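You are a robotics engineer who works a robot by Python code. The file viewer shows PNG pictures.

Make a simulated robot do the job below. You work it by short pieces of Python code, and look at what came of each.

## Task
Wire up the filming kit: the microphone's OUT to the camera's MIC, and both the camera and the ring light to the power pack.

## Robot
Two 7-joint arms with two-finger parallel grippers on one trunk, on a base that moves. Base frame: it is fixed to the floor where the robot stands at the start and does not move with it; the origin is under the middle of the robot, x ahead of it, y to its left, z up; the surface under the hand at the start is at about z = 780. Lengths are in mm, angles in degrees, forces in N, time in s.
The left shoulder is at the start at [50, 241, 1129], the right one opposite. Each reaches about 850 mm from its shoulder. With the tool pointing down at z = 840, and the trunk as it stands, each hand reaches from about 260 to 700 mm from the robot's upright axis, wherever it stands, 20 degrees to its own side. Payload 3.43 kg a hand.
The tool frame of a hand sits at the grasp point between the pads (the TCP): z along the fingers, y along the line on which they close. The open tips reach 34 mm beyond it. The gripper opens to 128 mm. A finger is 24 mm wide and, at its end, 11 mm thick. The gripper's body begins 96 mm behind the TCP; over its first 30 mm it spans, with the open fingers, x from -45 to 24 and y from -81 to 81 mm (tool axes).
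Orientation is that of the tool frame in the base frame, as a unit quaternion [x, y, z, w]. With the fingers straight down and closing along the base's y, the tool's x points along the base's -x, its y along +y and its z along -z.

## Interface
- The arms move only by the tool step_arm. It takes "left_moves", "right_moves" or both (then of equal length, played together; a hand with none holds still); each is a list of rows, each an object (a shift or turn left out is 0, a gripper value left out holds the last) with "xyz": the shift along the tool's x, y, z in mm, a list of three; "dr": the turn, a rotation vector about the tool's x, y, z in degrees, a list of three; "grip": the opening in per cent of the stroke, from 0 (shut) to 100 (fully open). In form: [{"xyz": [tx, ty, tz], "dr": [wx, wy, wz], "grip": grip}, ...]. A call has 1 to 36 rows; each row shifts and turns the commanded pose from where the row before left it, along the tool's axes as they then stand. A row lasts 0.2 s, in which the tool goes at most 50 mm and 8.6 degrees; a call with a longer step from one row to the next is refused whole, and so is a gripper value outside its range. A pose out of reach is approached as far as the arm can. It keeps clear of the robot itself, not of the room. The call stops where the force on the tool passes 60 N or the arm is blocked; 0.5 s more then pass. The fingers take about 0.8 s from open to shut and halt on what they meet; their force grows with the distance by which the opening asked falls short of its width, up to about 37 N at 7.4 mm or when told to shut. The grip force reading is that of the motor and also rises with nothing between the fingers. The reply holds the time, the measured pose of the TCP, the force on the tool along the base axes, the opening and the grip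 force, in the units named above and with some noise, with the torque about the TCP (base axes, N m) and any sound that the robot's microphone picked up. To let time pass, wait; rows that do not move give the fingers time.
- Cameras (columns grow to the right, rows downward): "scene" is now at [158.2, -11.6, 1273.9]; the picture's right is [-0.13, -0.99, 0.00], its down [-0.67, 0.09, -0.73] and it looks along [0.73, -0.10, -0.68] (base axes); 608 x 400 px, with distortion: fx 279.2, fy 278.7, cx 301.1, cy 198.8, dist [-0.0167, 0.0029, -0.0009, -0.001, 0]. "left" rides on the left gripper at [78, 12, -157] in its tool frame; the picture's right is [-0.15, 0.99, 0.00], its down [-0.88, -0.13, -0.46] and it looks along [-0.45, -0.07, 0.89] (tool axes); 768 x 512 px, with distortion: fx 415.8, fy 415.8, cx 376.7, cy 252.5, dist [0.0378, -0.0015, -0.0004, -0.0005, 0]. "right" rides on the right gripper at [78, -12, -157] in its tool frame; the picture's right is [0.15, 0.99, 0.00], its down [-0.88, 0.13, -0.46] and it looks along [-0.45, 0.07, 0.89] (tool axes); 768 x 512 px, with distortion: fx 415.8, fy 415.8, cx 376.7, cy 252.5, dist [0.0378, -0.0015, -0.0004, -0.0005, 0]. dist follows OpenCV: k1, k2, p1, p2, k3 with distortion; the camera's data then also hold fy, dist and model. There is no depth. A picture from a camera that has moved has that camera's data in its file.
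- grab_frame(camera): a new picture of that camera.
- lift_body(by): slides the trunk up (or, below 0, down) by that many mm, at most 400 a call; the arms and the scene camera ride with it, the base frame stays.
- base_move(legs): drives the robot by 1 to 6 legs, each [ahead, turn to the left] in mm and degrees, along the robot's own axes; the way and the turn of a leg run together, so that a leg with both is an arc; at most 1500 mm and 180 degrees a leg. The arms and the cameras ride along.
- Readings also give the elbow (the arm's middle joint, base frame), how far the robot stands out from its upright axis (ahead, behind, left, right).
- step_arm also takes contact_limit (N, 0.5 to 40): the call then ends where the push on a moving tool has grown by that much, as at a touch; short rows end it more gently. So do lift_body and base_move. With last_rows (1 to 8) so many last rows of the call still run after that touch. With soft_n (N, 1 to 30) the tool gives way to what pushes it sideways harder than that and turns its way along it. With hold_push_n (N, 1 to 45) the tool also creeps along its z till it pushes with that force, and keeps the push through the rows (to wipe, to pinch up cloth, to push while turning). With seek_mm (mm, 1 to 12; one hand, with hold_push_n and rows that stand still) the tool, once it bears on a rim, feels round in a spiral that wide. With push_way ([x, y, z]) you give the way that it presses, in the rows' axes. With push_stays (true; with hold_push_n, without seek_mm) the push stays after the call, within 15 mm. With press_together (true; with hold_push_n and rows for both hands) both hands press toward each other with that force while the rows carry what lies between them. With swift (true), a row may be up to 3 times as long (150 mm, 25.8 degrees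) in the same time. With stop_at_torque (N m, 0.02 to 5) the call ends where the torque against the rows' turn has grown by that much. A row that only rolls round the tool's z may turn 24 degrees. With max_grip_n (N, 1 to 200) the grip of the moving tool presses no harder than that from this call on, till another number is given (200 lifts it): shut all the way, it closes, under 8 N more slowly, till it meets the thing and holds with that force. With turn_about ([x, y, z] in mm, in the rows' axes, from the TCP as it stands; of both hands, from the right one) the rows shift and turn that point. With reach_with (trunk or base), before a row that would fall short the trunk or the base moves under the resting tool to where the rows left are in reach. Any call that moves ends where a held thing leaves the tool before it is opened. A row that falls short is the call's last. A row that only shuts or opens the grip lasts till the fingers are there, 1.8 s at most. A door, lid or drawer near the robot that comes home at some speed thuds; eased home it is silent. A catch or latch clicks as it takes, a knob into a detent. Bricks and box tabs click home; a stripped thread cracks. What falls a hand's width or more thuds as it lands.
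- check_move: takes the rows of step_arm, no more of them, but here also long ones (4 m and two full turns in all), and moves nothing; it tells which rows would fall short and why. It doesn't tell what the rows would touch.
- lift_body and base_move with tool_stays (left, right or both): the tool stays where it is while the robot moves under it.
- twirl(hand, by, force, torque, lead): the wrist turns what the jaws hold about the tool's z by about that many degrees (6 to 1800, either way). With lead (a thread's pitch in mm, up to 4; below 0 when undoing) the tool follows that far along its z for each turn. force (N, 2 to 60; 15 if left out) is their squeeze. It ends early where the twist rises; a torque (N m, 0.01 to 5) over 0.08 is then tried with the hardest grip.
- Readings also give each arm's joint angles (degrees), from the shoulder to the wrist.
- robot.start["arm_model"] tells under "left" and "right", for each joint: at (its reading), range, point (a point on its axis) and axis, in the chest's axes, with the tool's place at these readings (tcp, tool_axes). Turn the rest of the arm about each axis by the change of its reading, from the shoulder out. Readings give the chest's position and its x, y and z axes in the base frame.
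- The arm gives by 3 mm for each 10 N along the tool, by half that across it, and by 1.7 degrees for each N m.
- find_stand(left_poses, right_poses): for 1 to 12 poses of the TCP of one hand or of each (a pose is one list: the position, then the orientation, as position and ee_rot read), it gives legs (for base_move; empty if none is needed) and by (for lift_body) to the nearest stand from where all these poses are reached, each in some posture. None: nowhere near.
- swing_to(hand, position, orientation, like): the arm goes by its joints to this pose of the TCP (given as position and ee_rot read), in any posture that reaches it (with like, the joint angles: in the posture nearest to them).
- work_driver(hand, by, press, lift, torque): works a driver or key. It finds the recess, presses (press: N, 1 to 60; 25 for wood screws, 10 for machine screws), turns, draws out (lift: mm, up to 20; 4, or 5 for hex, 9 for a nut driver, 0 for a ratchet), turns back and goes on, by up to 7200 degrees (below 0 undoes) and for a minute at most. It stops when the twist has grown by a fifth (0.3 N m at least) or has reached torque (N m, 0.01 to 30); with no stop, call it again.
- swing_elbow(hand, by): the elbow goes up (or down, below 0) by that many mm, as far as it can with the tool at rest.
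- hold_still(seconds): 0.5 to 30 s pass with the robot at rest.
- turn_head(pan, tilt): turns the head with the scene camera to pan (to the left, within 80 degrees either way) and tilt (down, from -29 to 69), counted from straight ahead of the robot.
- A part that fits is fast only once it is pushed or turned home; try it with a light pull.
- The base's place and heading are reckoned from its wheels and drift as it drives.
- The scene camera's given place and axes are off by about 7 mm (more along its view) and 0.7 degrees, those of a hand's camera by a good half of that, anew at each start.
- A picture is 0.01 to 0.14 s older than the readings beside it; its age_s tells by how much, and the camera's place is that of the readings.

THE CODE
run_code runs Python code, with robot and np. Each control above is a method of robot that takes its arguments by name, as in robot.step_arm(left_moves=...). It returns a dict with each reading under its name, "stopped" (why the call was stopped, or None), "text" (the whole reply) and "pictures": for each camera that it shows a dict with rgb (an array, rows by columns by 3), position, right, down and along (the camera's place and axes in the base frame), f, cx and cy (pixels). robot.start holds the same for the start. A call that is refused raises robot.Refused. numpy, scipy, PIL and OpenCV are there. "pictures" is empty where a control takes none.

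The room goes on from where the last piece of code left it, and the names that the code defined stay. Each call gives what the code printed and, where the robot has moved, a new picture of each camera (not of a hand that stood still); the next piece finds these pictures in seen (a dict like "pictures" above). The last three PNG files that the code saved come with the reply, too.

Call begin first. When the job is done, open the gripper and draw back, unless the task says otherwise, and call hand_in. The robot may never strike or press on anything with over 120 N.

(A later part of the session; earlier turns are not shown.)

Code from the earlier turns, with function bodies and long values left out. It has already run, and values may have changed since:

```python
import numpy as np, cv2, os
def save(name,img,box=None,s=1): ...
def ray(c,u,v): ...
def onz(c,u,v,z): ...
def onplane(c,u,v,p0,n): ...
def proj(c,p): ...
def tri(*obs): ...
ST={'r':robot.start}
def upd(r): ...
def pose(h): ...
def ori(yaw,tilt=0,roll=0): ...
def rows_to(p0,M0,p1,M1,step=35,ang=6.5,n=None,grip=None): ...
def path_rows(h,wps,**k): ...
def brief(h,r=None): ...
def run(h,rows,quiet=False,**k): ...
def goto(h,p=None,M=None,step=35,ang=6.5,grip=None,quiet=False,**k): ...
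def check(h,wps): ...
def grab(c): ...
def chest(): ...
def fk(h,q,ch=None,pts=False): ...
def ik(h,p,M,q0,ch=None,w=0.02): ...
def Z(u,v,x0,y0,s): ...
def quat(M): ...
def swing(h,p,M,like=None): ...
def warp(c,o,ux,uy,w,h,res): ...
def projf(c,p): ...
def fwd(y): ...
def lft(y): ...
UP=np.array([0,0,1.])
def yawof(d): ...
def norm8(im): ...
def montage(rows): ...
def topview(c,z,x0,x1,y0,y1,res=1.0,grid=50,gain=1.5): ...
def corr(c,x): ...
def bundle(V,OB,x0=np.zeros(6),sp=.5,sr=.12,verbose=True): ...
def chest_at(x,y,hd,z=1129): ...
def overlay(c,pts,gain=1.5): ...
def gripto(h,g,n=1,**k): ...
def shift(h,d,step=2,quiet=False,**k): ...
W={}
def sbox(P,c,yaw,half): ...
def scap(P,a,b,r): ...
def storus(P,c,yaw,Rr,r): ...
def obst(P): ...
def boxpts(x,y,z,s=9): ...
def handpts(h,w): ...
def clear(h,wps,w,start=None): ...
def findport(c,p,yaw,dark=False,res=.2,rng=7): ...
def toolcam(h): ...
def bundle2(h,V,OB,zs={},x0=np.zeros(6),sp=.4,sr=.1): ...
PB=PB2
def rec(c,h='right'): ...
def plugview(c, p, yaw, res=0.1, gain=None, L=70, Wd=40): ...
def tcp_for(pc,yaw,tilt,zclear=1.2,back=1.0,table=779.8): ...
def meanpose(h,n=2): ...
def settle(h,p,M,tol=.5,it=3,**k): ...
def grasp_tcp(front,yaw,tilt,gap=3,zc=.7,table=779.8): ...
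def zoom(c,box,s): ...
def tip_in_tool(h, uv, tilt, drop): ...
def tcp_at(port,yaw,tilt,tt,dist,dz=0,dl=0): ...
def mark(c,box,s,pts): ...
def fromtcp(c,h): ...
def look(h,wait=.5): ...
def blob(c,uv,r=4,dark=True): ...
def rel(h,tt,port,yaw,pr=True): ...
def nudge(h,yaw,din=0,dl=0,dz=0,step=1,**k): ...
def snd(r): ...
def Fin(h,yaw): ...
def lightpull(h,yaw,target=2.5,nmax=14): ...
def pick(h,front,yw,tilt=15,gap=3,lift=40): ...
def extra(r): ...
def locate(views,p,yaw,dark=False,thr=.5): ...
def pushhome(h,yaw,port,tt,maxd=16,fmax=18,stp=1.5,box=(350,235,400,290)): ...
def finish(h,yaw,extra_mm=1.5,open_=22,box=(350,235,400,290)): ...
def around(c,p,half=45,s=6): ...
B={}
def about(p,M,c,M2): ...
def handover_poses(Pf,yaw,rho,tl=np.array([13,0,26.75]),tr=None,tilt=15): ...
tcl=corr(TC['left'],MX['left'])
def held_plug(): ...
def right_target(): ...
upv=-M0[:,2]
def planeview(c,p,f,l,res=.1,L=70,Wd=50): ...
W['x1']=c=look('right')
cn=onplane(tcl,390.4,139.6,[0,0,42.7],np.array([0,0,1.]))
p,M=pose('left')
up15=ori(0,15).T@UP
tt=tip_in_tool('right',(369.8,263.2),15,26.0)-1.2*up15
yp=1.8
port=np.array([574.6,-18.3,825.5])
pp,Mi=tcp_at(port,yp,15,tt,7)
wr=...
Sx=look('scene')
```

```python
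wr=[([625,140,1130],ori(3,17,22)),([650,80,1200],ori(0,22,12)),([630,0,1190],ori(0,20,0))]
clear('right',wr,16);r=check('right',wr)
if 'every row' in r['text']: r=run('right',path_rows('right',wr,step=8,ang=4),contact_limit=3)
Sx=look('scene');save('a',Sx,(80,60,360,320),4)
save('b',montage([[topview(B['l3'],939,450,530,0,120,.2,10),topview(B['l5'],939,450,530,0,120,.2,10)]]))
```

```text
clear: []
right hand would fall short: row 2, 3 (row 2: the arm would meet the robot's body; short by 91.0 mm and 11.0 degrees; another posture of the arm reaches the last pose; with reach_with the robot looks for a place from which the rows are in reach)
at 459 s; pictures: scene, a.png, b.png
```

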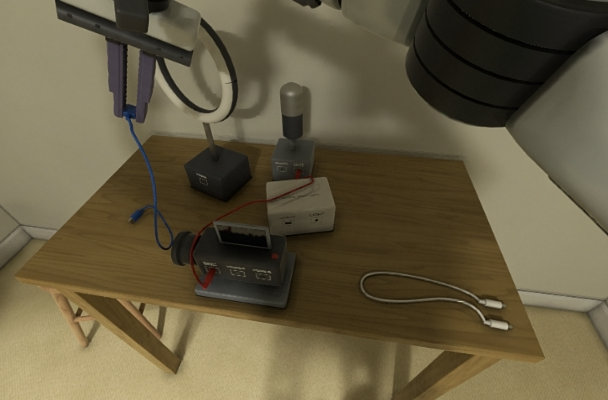

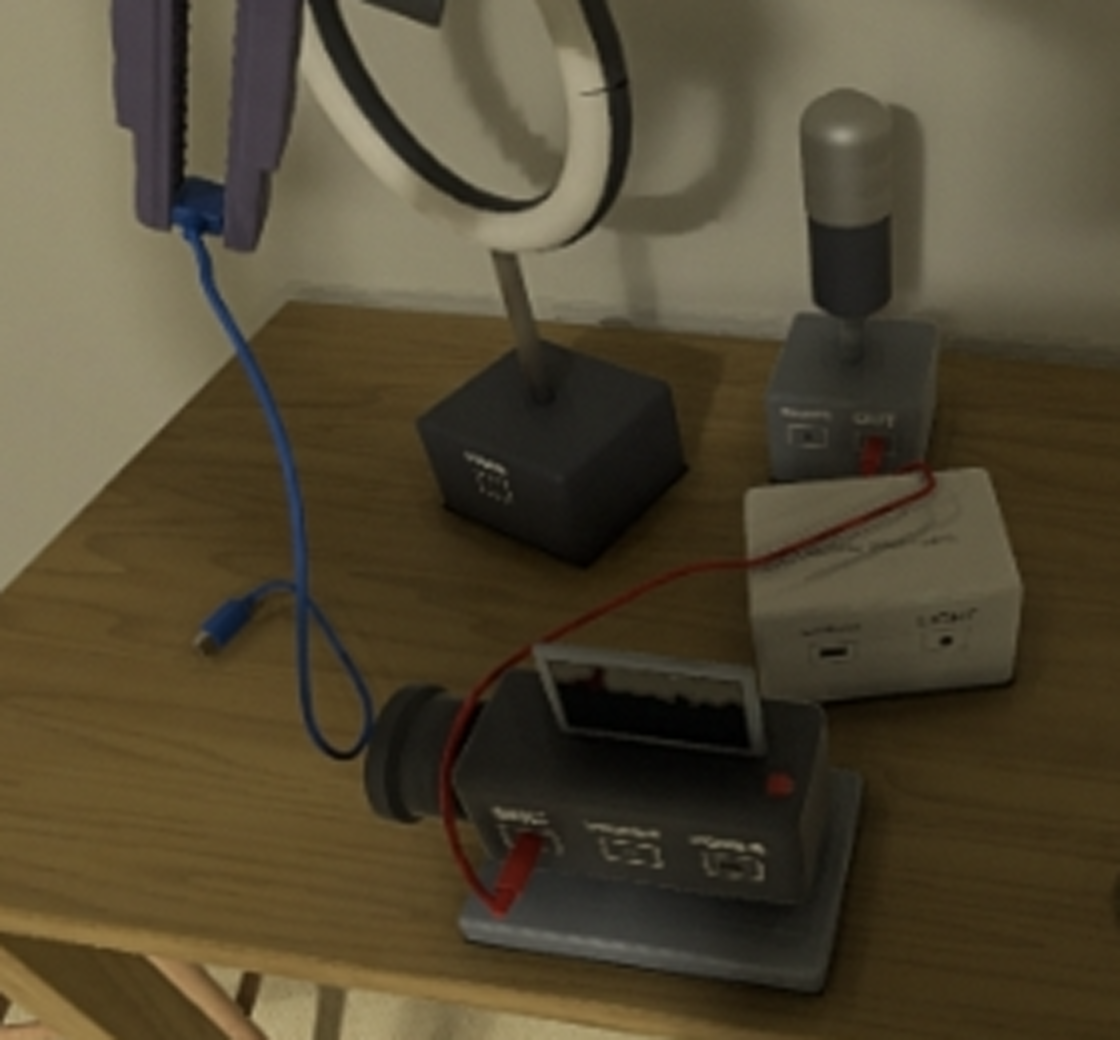

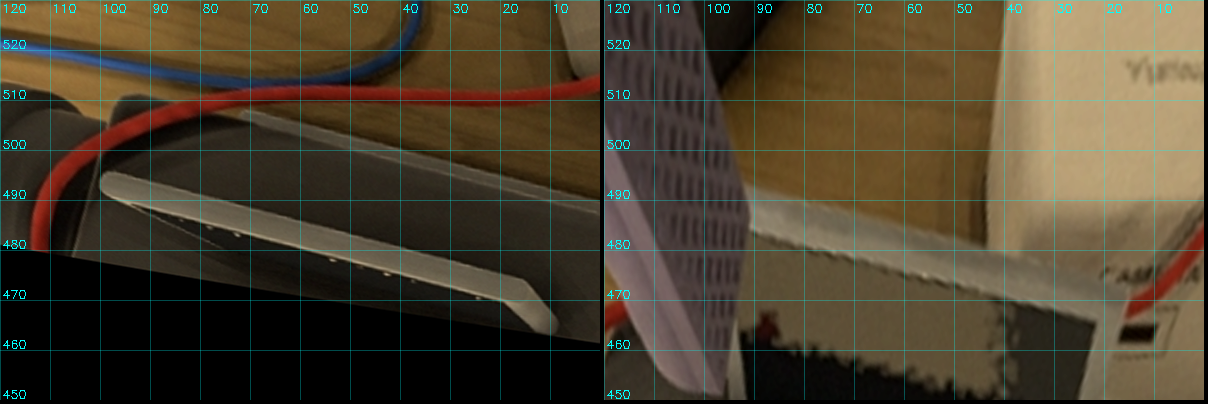

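```python
r=upd(robot.lift_body(by=70,tool_stays='right'));print(r['stopped'],r['chest position'])
r=upd(robot.base_move(legs=[[30,10]],tool_stays='right'));print(r['stopped'],r['robot x, y, heading']);brief('right');brief('left')
r=check('right',wr)
if 'every row' in r['text']: r=run('right',path_rows('right',wr,step=8,ang=4),contact_limit=3)
Sx=look('scene');save('a',Sx,(120,80,400,340),4)
```

```text
None [26.5, 0.5, 1203.4]
None [61.3, 1.9, 9.6]
right p [ 595.   189.1 1102.6] yaw 5.9 tilt 16.6 roll 26.5 F [-0.3, -0.9, -0.6] w 15.8 gf 37.1 q [ 107.    8.  -96.   73.  -78.   62. -107.] stop None
left p [ 427.1  523.2 1126.4] yaw 25.2 tilt 0.1 roll -0.2 F [0.0, 0.7, -0.1] w 25.5 gf 0.1 q [ 112.   68.  -91.   84.  -83.  110. -147.] stop None
every row is in reach
right p [ 628.4   -0.2 1187.9] yaw -0.0 tilt 20.0 roll -0.2 F [-1.2, -0.8, -0.6] w 15.8 gf 37.1 q [ 123.   18. -102.   76.  -78.   89. -115.] stop None
at 475 s; pictures: scene, right, left, a.png
```

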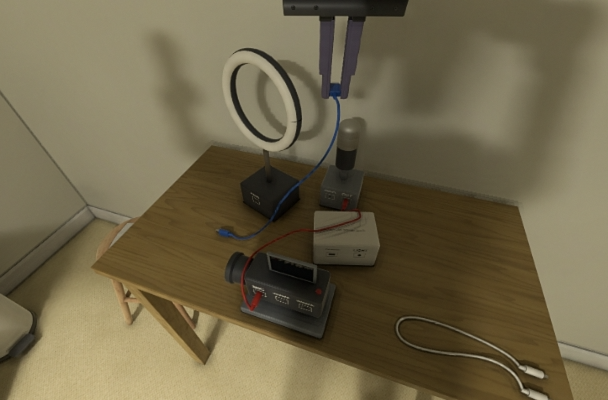

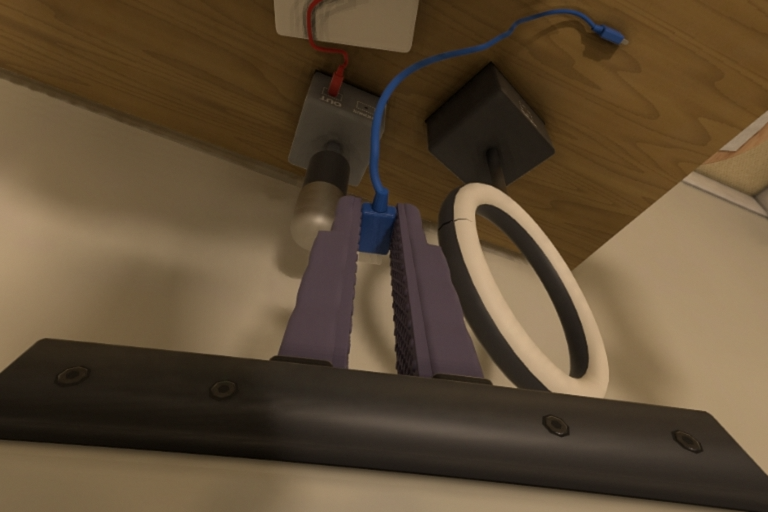

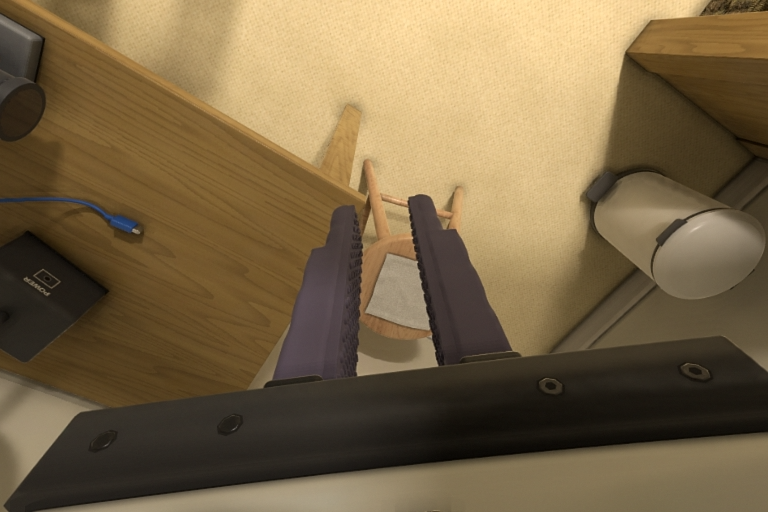

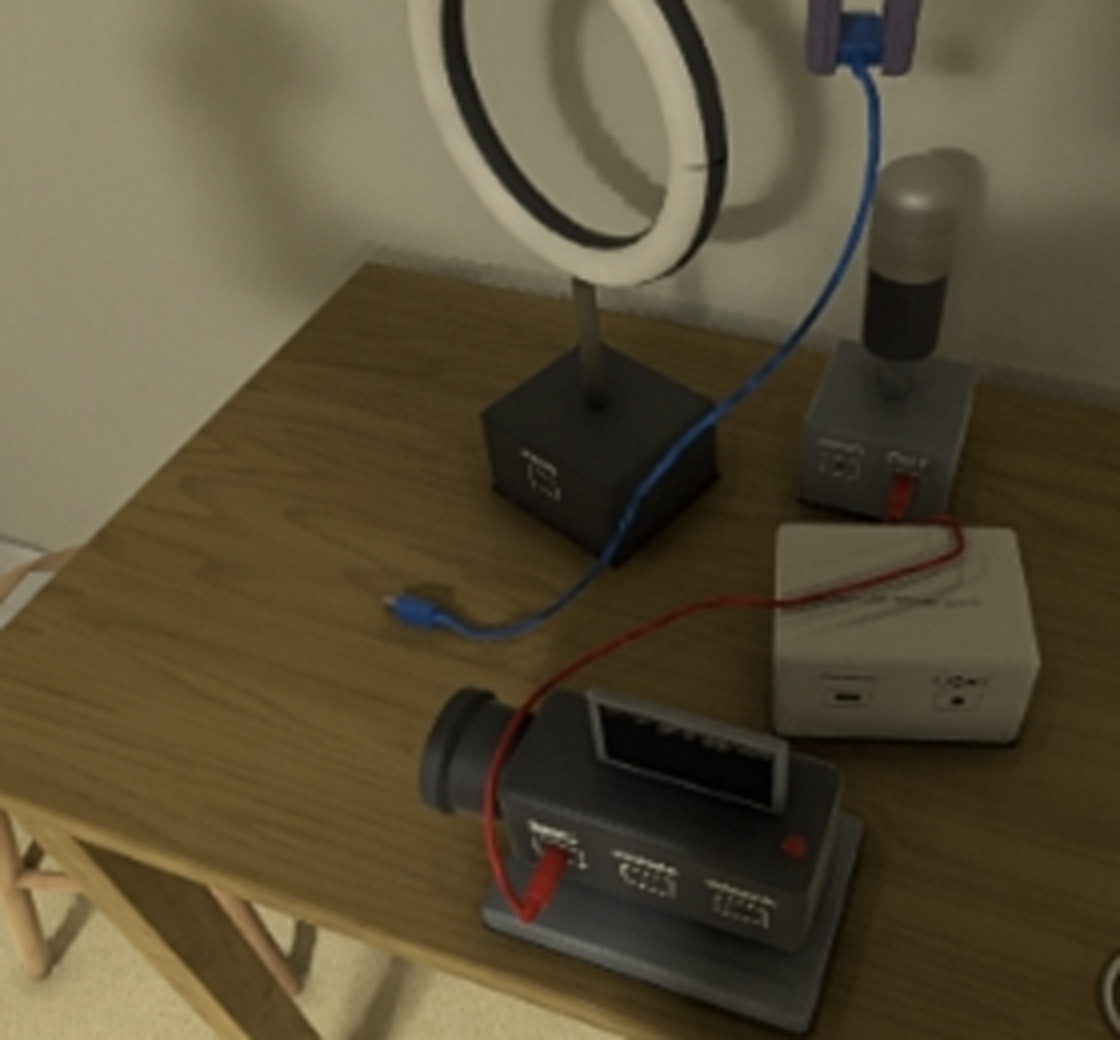

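```python
wr=[([600,-80,1070],ori(1,17)),([550,-110,960],Mi),([535,-110,895],Mi)]
clear('right',wr,16);r=check('right',wr)
for i,w in enumerate(wr):
    r=goto('right',*w,step=8,ang=4,contact_limit=3);W['y%d'%i]=look('right')
    if r['stopped']: break
for k in('pC','pL'): print(k);locate(['y1','y2'],PB[k],yp,True,.3)
Sx=look('scene',0);save('a',Sx,(180,140,420,340),5)
```

```text
clear: [(22.5, 'fing', 'pack', 2)]
every row is in reach
right p [ 601.6  -79.5 1069.6] yaw 0.8 tilt 17.0 roll -0.0 F [0.0, -1.0, -0.7] w 15.8 gf 36.9 q [ 116.   36. -108.  100.  -86.   79. -110.] stop None
right p [ 550.2 -111.5  960.3] yaw 1.8 tilt 14.7 roll -0.3 F [0.5, -0.4, 0.1] w 15.8 gf 36.7 q [ 108.   44. -115.  115.  -98.   71. -100.] stop None
right p [ 534.  -107.7  895.9] yaw 1.9 tilt 15.2 roll 0.2 F [0.0, 0.2, -0.9] w 15.8 gf 37.0 q [ 102.   42. -120.  116. -108.   64.  -93.] stop None
pC
  y1 off (left,up) -2.2 -0.4 score 0.4
  y2 off (left,up) 0.2 -2.0 score 0.48
  -> [576.  -18.5 822.5] [ 1.  -0.3 -2.8] [1.0, 1.0]
pL
  y1 off (left,up) -2.0 -0.4 score 0.49
  y2 off (left,up) -0.2 -1.8 score 0.26
at 491 s; pictures: scene, right, a.png
```

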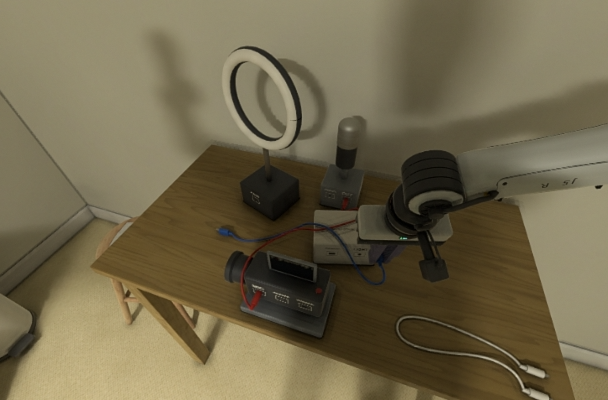

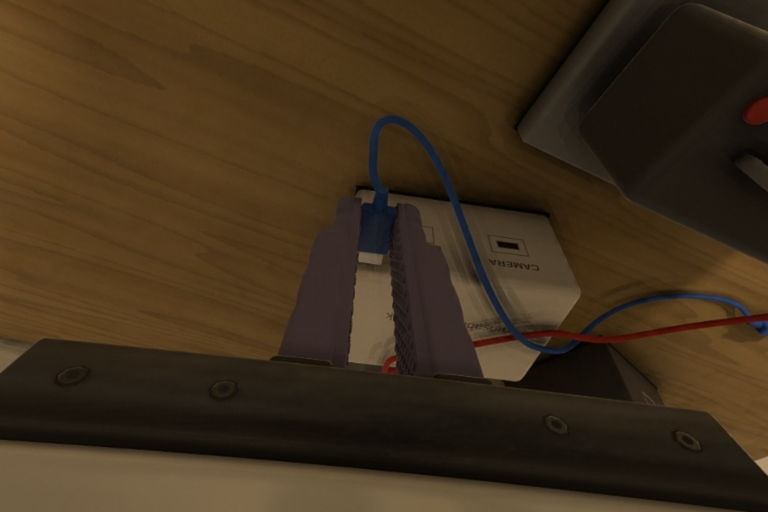

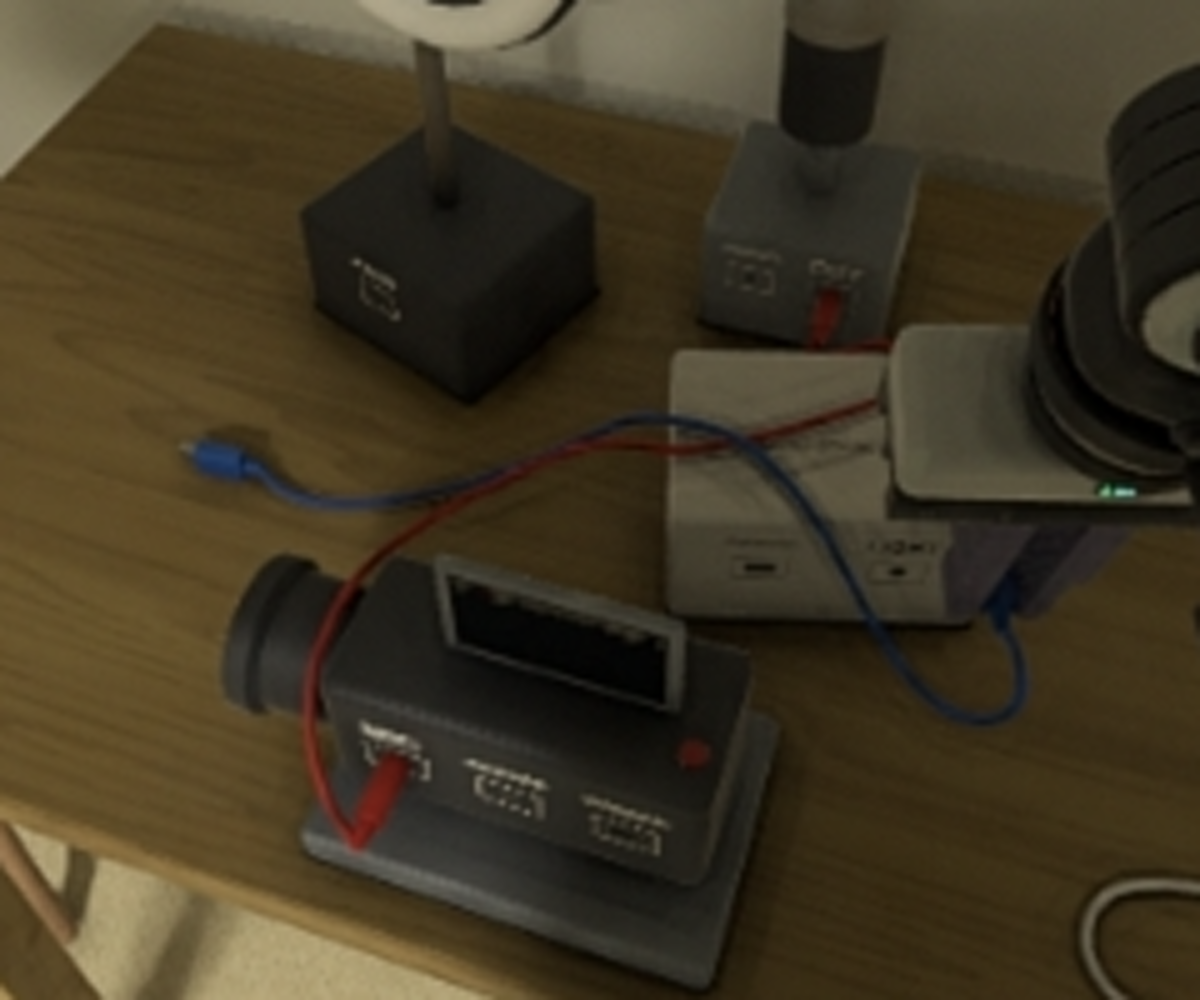

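```python
port=np.array([574.8,-18.8,825.3])
p1,Mi=tcp_at(port,yp,15,tt,6,dl=-88);p2,_=tcp_at(port,yp,15,tt,6,dl=-35);pp,_=tcp_at(port,yp,15,tt,5)
check('right',[(p1,Mi),(pp,Mi),(pp+20*fwd(yp),Mi)])
r=goto('right',p1,Mi,step=4,contact_limit=3);W['y3']=look('right');rel('right',tt,port,yp)
if not r['stopped']: r=shift('right',p2-p1,3,contact_limit=3);W['y4']=look('right');rel('right',tt,port,yp)
locate(['y1','y2','y3','y4'],port,yp,True,.3)
Sx=look('scene',0);save('a',Sx,(220,180,420,340),5)
```

```text
every row is in reach
right p [ 542.4 -108.6  850.7] yaw 1.9 tilt 15.2 roll 0.2 F [0.9, 0.2, -0.5] w 15.8 gf 37.1 q [  96.   40. -122.  112. -113.   61.  -92.] stop None
tip rel port (in,left,up) [ -4.9 -88.3  -1.6] F [-0.  -0.3  0.2] T [0.03, 0.01, -0.02]
right p [540.  -57.3 850.9] yaw 1.9 tilt 15.2 roll 0.2 F [-0.2, 1.1, 0.0] w 15.8 gf 37.1 q [  95.   31. -120.  108. -111.   62.  -88.] stop None
tip rel port (in,left,up) [ -5.3 -36.9  -1.4] F [-0.7  0.1  0.2] T [0.01, 0.02, 0.02]
  y1 off (left,up) -1.8 0.2 score 0.4
  y2 off (left,up) 0.8 -1.6 score 0.47
  y3 off (left,up) 0.6 -1.4 score 0.48
  y4 off (left,up) 1.0 -1.2 score 0.34
  -> [576.  -17.9 822.6] [ 1.2  0.9 -2.7] [1.6, 0.6, 0.5, 0.6]
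at 499 s; pictures: scene, right, a.png
```

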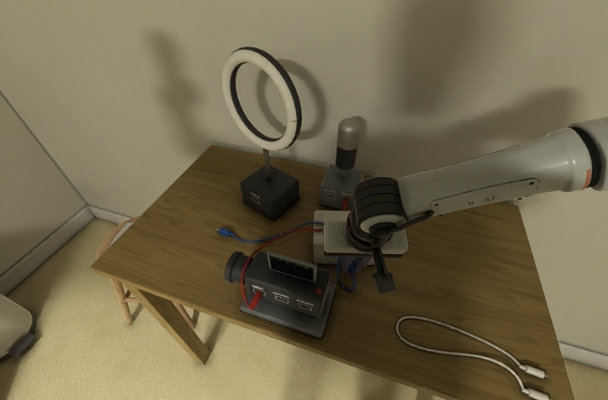

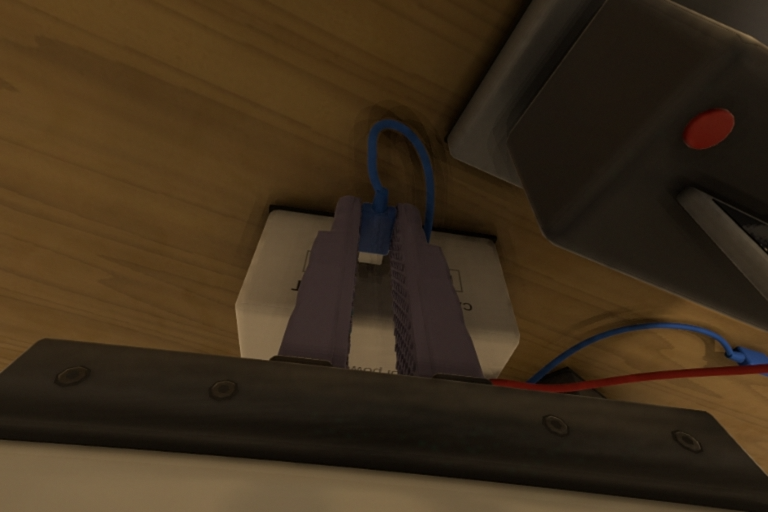

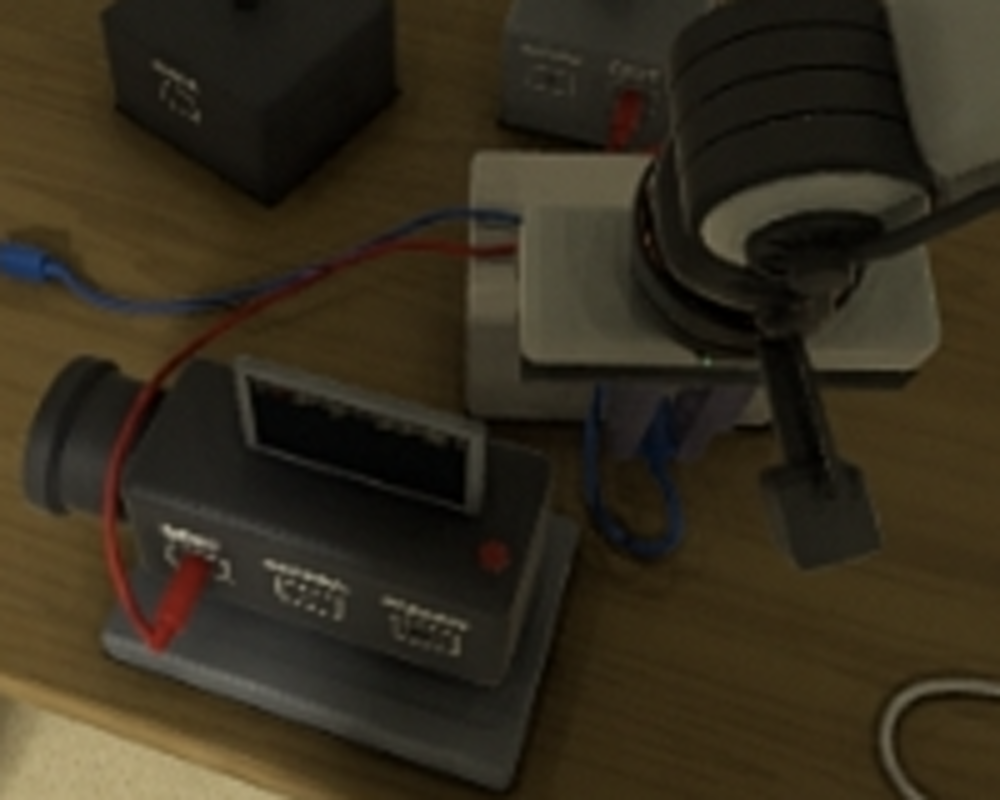

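```python
r=nudge('right',yp,0,37.5,0,step=2,contact_limit=3);print(r['stopped'])
W['y5']=c=look('right');p,M=c['tcp'];rel('right',tt,port,yp)
tipw=p+M@tt
save('a',mark(c,(320,210,430,310),10,[(port,(0,255,0)),(tipw,(255,0,0)),(tipw+5*fwd(yp),(0,100,255))]))
```

```text
None
tip rel port (in,left,up) [-6.1  1.5 -0.4] F [ 0.7 -0.1 -1. ] T [-0.04, 0.0, -0.06]
at 503 s; pictures: scene, right, a.png
```

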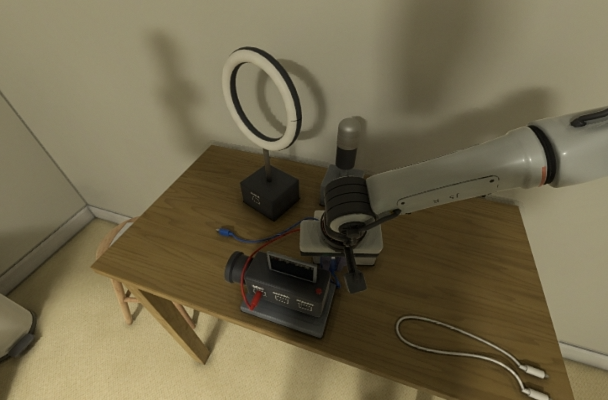

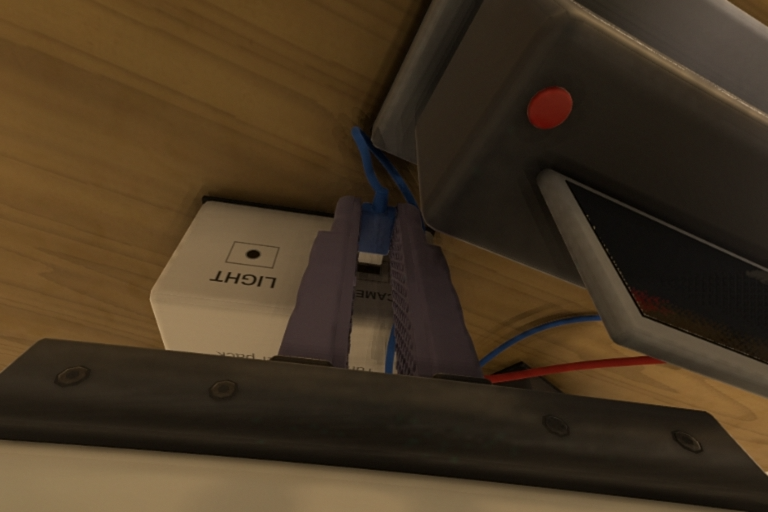

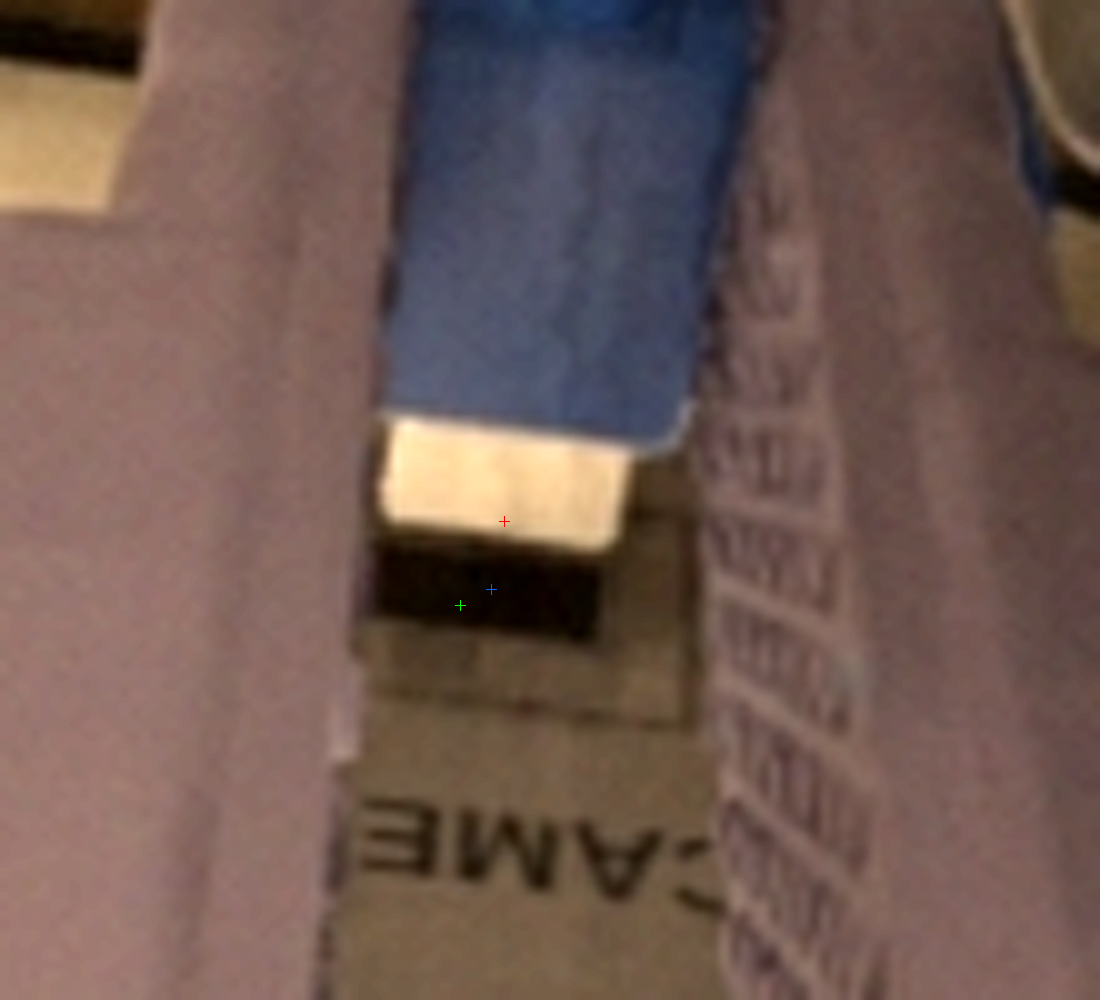

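```python
nudge('right',yp,1.5,-1.0,0)
W['y6']=c=look('right');i1=zoom(c,(335,230,415,300),7)
r=nudge('right',yp,7.5,step=.6,contact_limit=4);print(r['stopped'])
W['y7']=c=look('right');rel('right',tt,port,yp)
save('a',montage([[i1,zoom(c,(335,230,415,300),7)]]))
```

```text
stopped in row 7 (right hand): the force on the tool changed by as much as was asked; the commanded pose now lies on the row's line, as far along as the tool got
tip rel port (in,left,up) [-1.1  0.6 -0.6] F [-0.2 -0.6 -0.4] T [0.01, -0.01, 0.0]
at 507 s; pictures: scene, right, a.png
```

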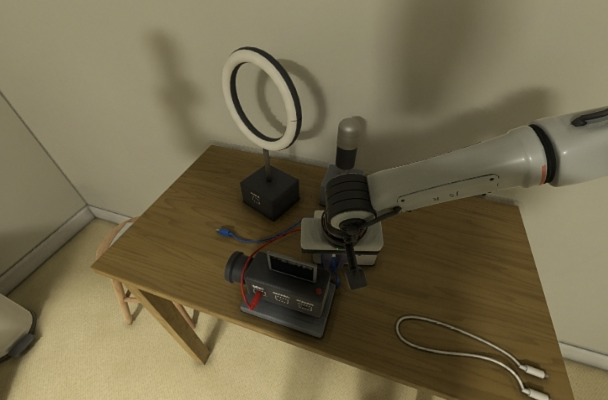

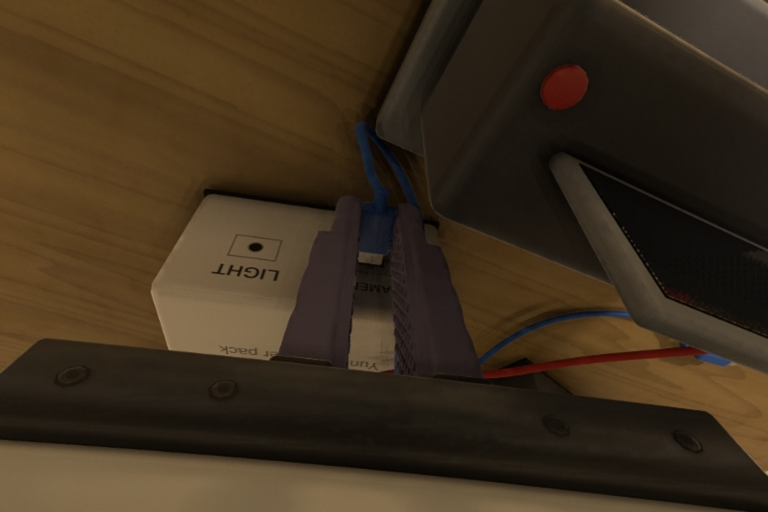

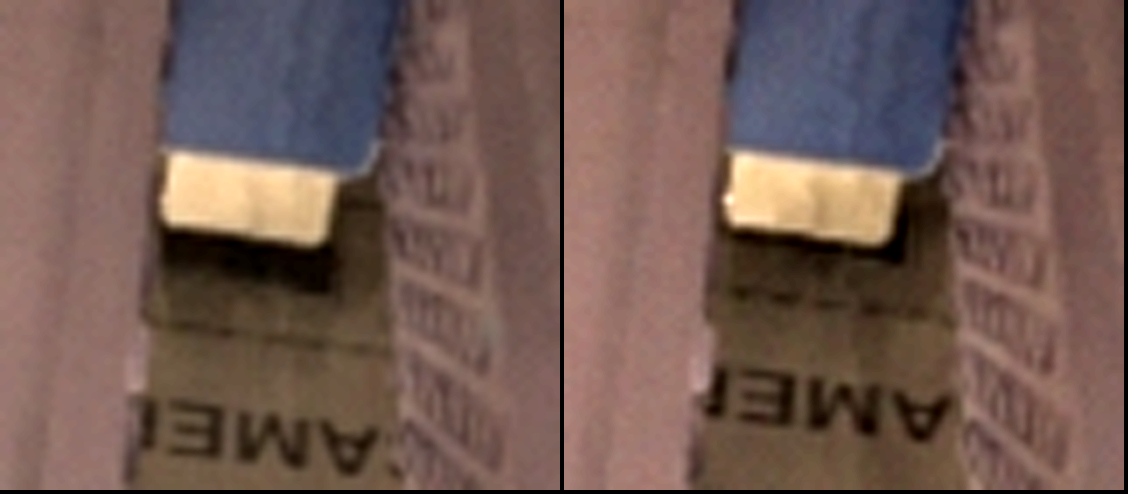

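```python
ims=[]
for i in range(6):
    r=nudge('right',yp,1,step=.5);snd(r);r=upd(robot.hold_still(seconds=.6));rel('right',tt,port,yp)
    c=look('right',0);ims.append(zoom(c,(345,235,400,290),6))
    if np.linalg.norm(r['right_contact_force'])>7.5: break
W['y8']=c
save('a',montage([ims[:3],ims[3:]] if len(ims)>3 else [ims]))
```

```text
tip rel port (in,left,up) [ 0.5  1.1 -0. ] F [-0.7 -0.7  0.7] T [-0.06, 0.01, -0.03]
tip rel port (in,left,up) [ 0.9  1.2 -0.1] F [-2.  -0.1 -0.9] T [-0.04, 0.04, 0.02]
tip rel port (in,left,up) [-0.1 -0.2 -0.8] F [-2.2  1.4 -0.2] T [0.06, 0.08, 0.04]
tip rel port (in,left,up) [ 0.3 -0.2 -0.7] F [-3.7  0.2  0.2] T [-0.03, 0.12, -0.02]
tip rel port (in,left,up) [ 1.3 -0.1 -0.1] F [-3.2 -0.5  0.7] T [-0.03, 0.08, -0.03]
tip rel port (in,left,up) [ 2.3  0.6 -0.5] F [-4.8 -0.4  0.5] T [-0.04, 0.08, 0.02]
at 514 s; pictures: scene, a.png
```

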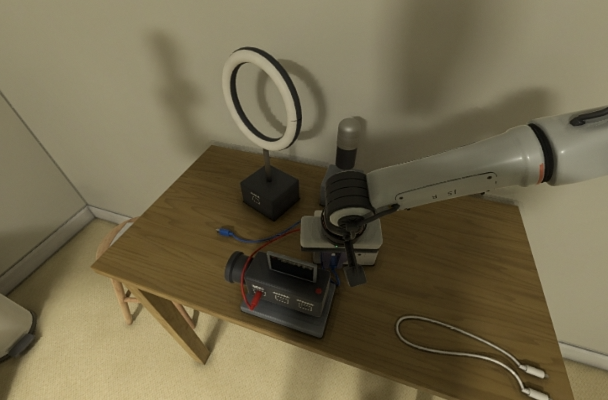

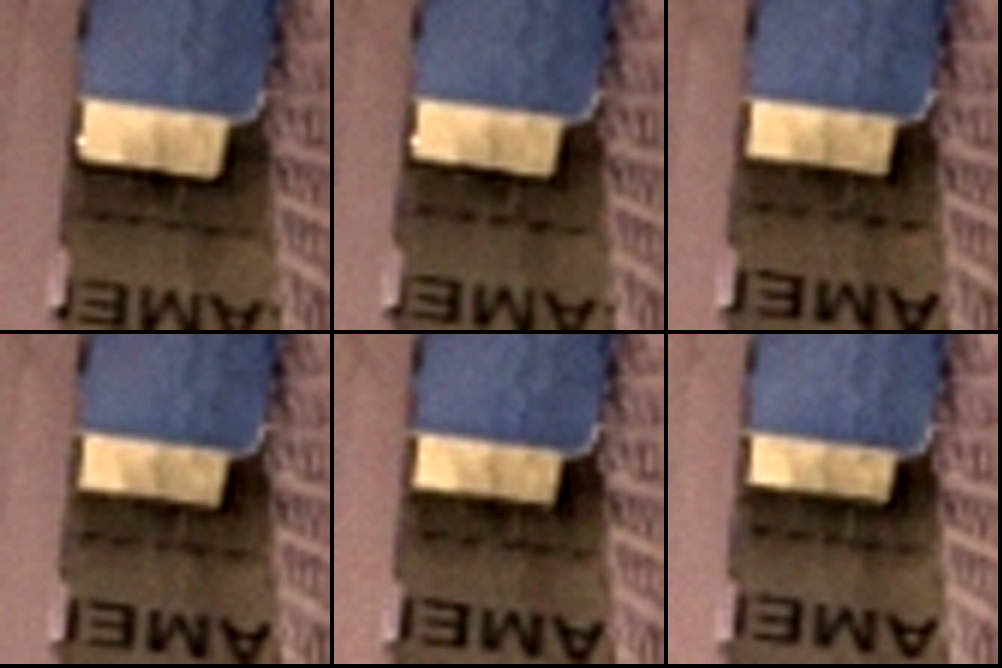

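```python
snap,W['y9']=pushhome('right',yp,port,tt,maxd=12,box=(345,230,400,285));print(snap)
```

```text
1.5 tip rel port (in,left,up) [ 3.6  0.7 -0.8] F [-6.9  0.8  0.8] T [0.06, 0.18, 0.03]
3.0 tip rel port (in,left,up) [ 3.8  0.7 -0.8] F [-7.4  0.3  0.3] T [0.0, 0.18, 0.06]
4.5 tip rel port (in,left,up) [ 5.   1.1 -0.8] F [-9.5 -1.   1.7] T [-0.04, 0.23, 0.0]
6.0 tip rel port (in,left,up) [ 4.8  1.2 -0.4] F [-10.7   0.    2.2] T [0.02, 0.25, 0.03]
{'heard': 'snap'}
7.5 tip rel port (in,left,up) [ 8.7  0.9 -0.1] F [-8.2  0.2  1.5] T [-0.04, 0.19, -0.02]
after snap tip rel port (in,left,up) [ 9.1  0.9 -0.1] F [-7.9 -0.1  1.6] T [-0.04, 0.18, -0.02]
True
at 521 s; pictures: scene, right, a.png
```

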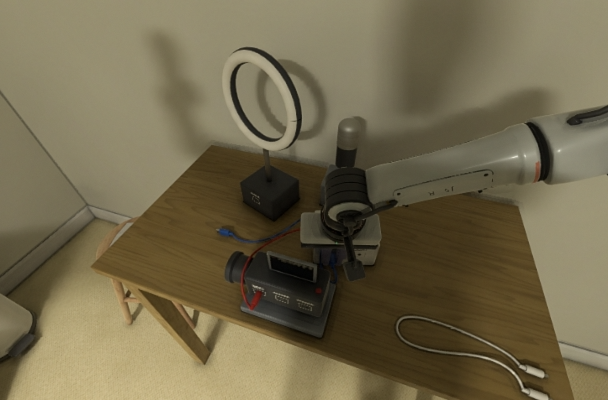

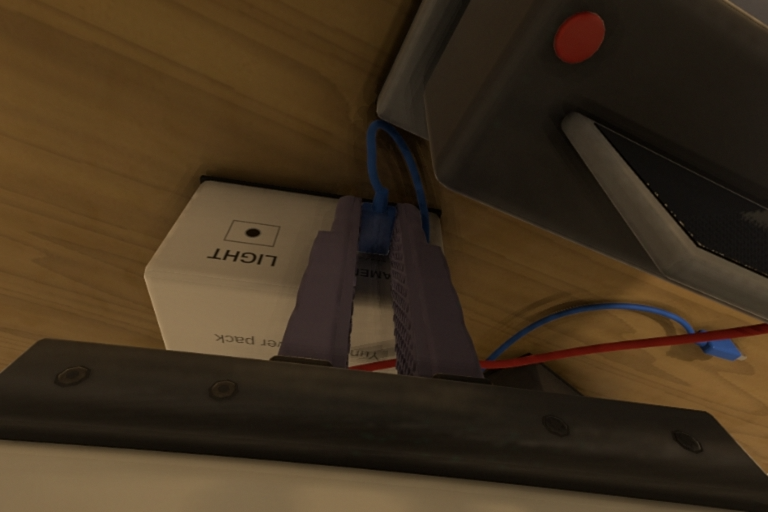

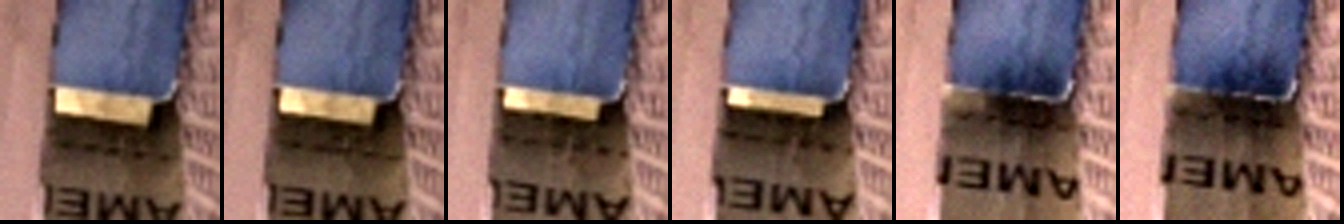

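```python
finish('right',yp,1.5,19,box=(345,230,400,285))
nudge('right',yp,-2.5,0,0,contact_limit=3)
r=shift('right',[0,0,70],4,contact_limit=3)
if not r['stopped']: goto('right',[540,-120,980],ori(10,15),step=15)
W['z0']=look('right')
save('b',zoom(W['z0'],(380,60,640,260),4))
```

```text
seat force -11.20075562791182
pull forces [-10.2, -8.5, -8.7, -6.2, -7.4, -5.4, -4.4, -5.2, -4.7, -4.3, -2.2, -1.1, -1.5, 0.3, 1.8, 3.4]
rest -2.2894418611177443
right p [553.5 -19.5 851.8] yaw 1.9 tilt 15.2 roll 0.2 F [-0.5, 0.2, -0.6] w 24.8 gf 0.1 q [  93.   24. -117.  100. -108.   63.  -89.] stop None
right p [551.9 -20.1 922.9] yaw 1.9 tilt 15.2 roll 0.3 F [-0.6, 0.4, 0.1] w 24.8 gf 0.1 q [ 101.   27. -112.  105. -101.   69.  -92.] stop None
right p [ 539.  -119.5  979. ] yaw 10.2 tilt 14.8 roll 0.2 F [0.0, -0.7, 0.0] w 24.8 gf 0.0 q [ 110.   49. -113.  118.  -96.   72. -110.] stop None
at 546 s; pictures: scene, right, a.png, b.png
```

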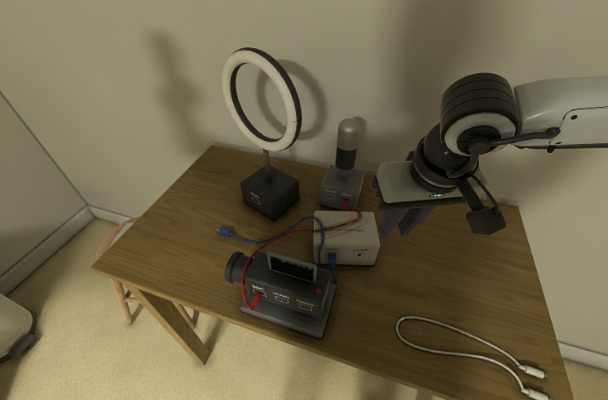

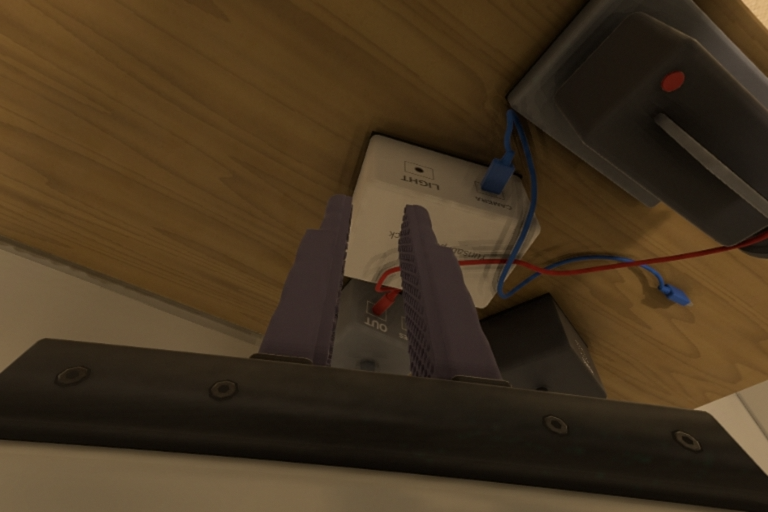

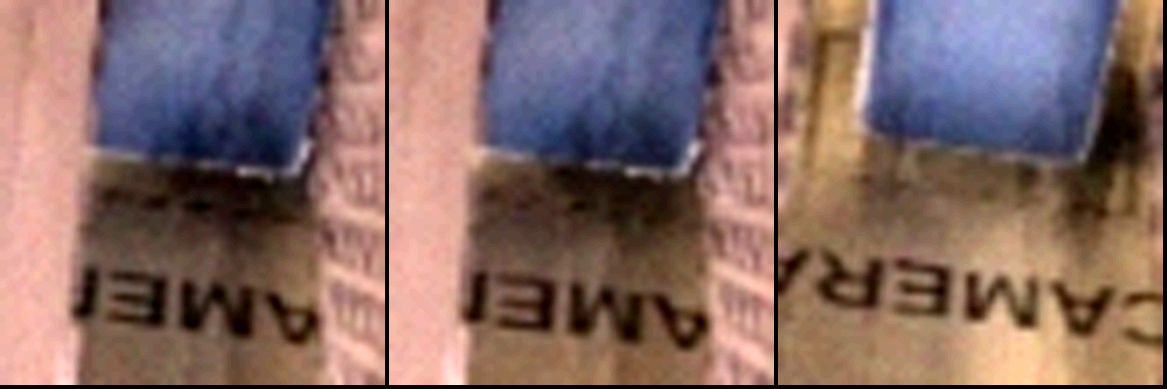

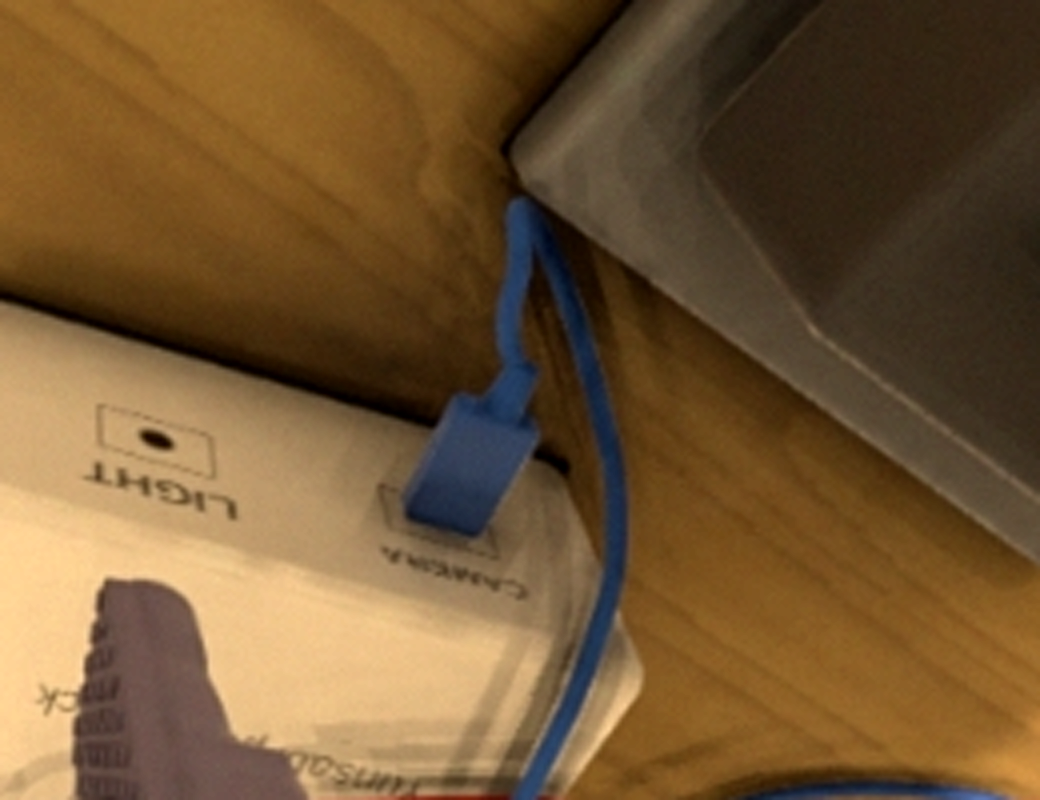

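```python
a=onz(W['z0'],690,305,788);b=onz(W['z0'],661,286,788);print(a,b,yawof(a-b))
wl=[([560,340,1000],ori(55,0)),([620,250,930],ori(65,0))]
clear('left',wl,70);check('left',wl)
run('left',path_rows('left',wl[:1],step=20,grip=55));B['w0']=look('left')
run('left',path_rows('left',wl[1:],step=15));B['w1']=look('left')
save('a',topview(B['w1'],788,560,720,150,310,.18,10));save('b',B['w0'])
```

```text
[656.2 272.4 788. ] [642.8 223.6 788. ] 74.59874833977348
clear: []
every row is in reach
left p [ 559.1  341.  1000. ] yaw 54.8 tilt 0.1 roll 0.2 F [-0.2, -0.3, 0.4] w 70.8 gf 0.0 q [ 97.  38. -95.  77. -85.  90. -97.] stop None
left p [621.6 249.4 929.7] yaw 65.1 tilt -0.1 roll 0.1 F [-0.3, 0.5, -0.5] w 70.8 gf 0.0 q [ 89.  18. -96.  56. -87.  84. -86.] stop None
at 553 s; pictures: scene, left, a.png, b.png
```

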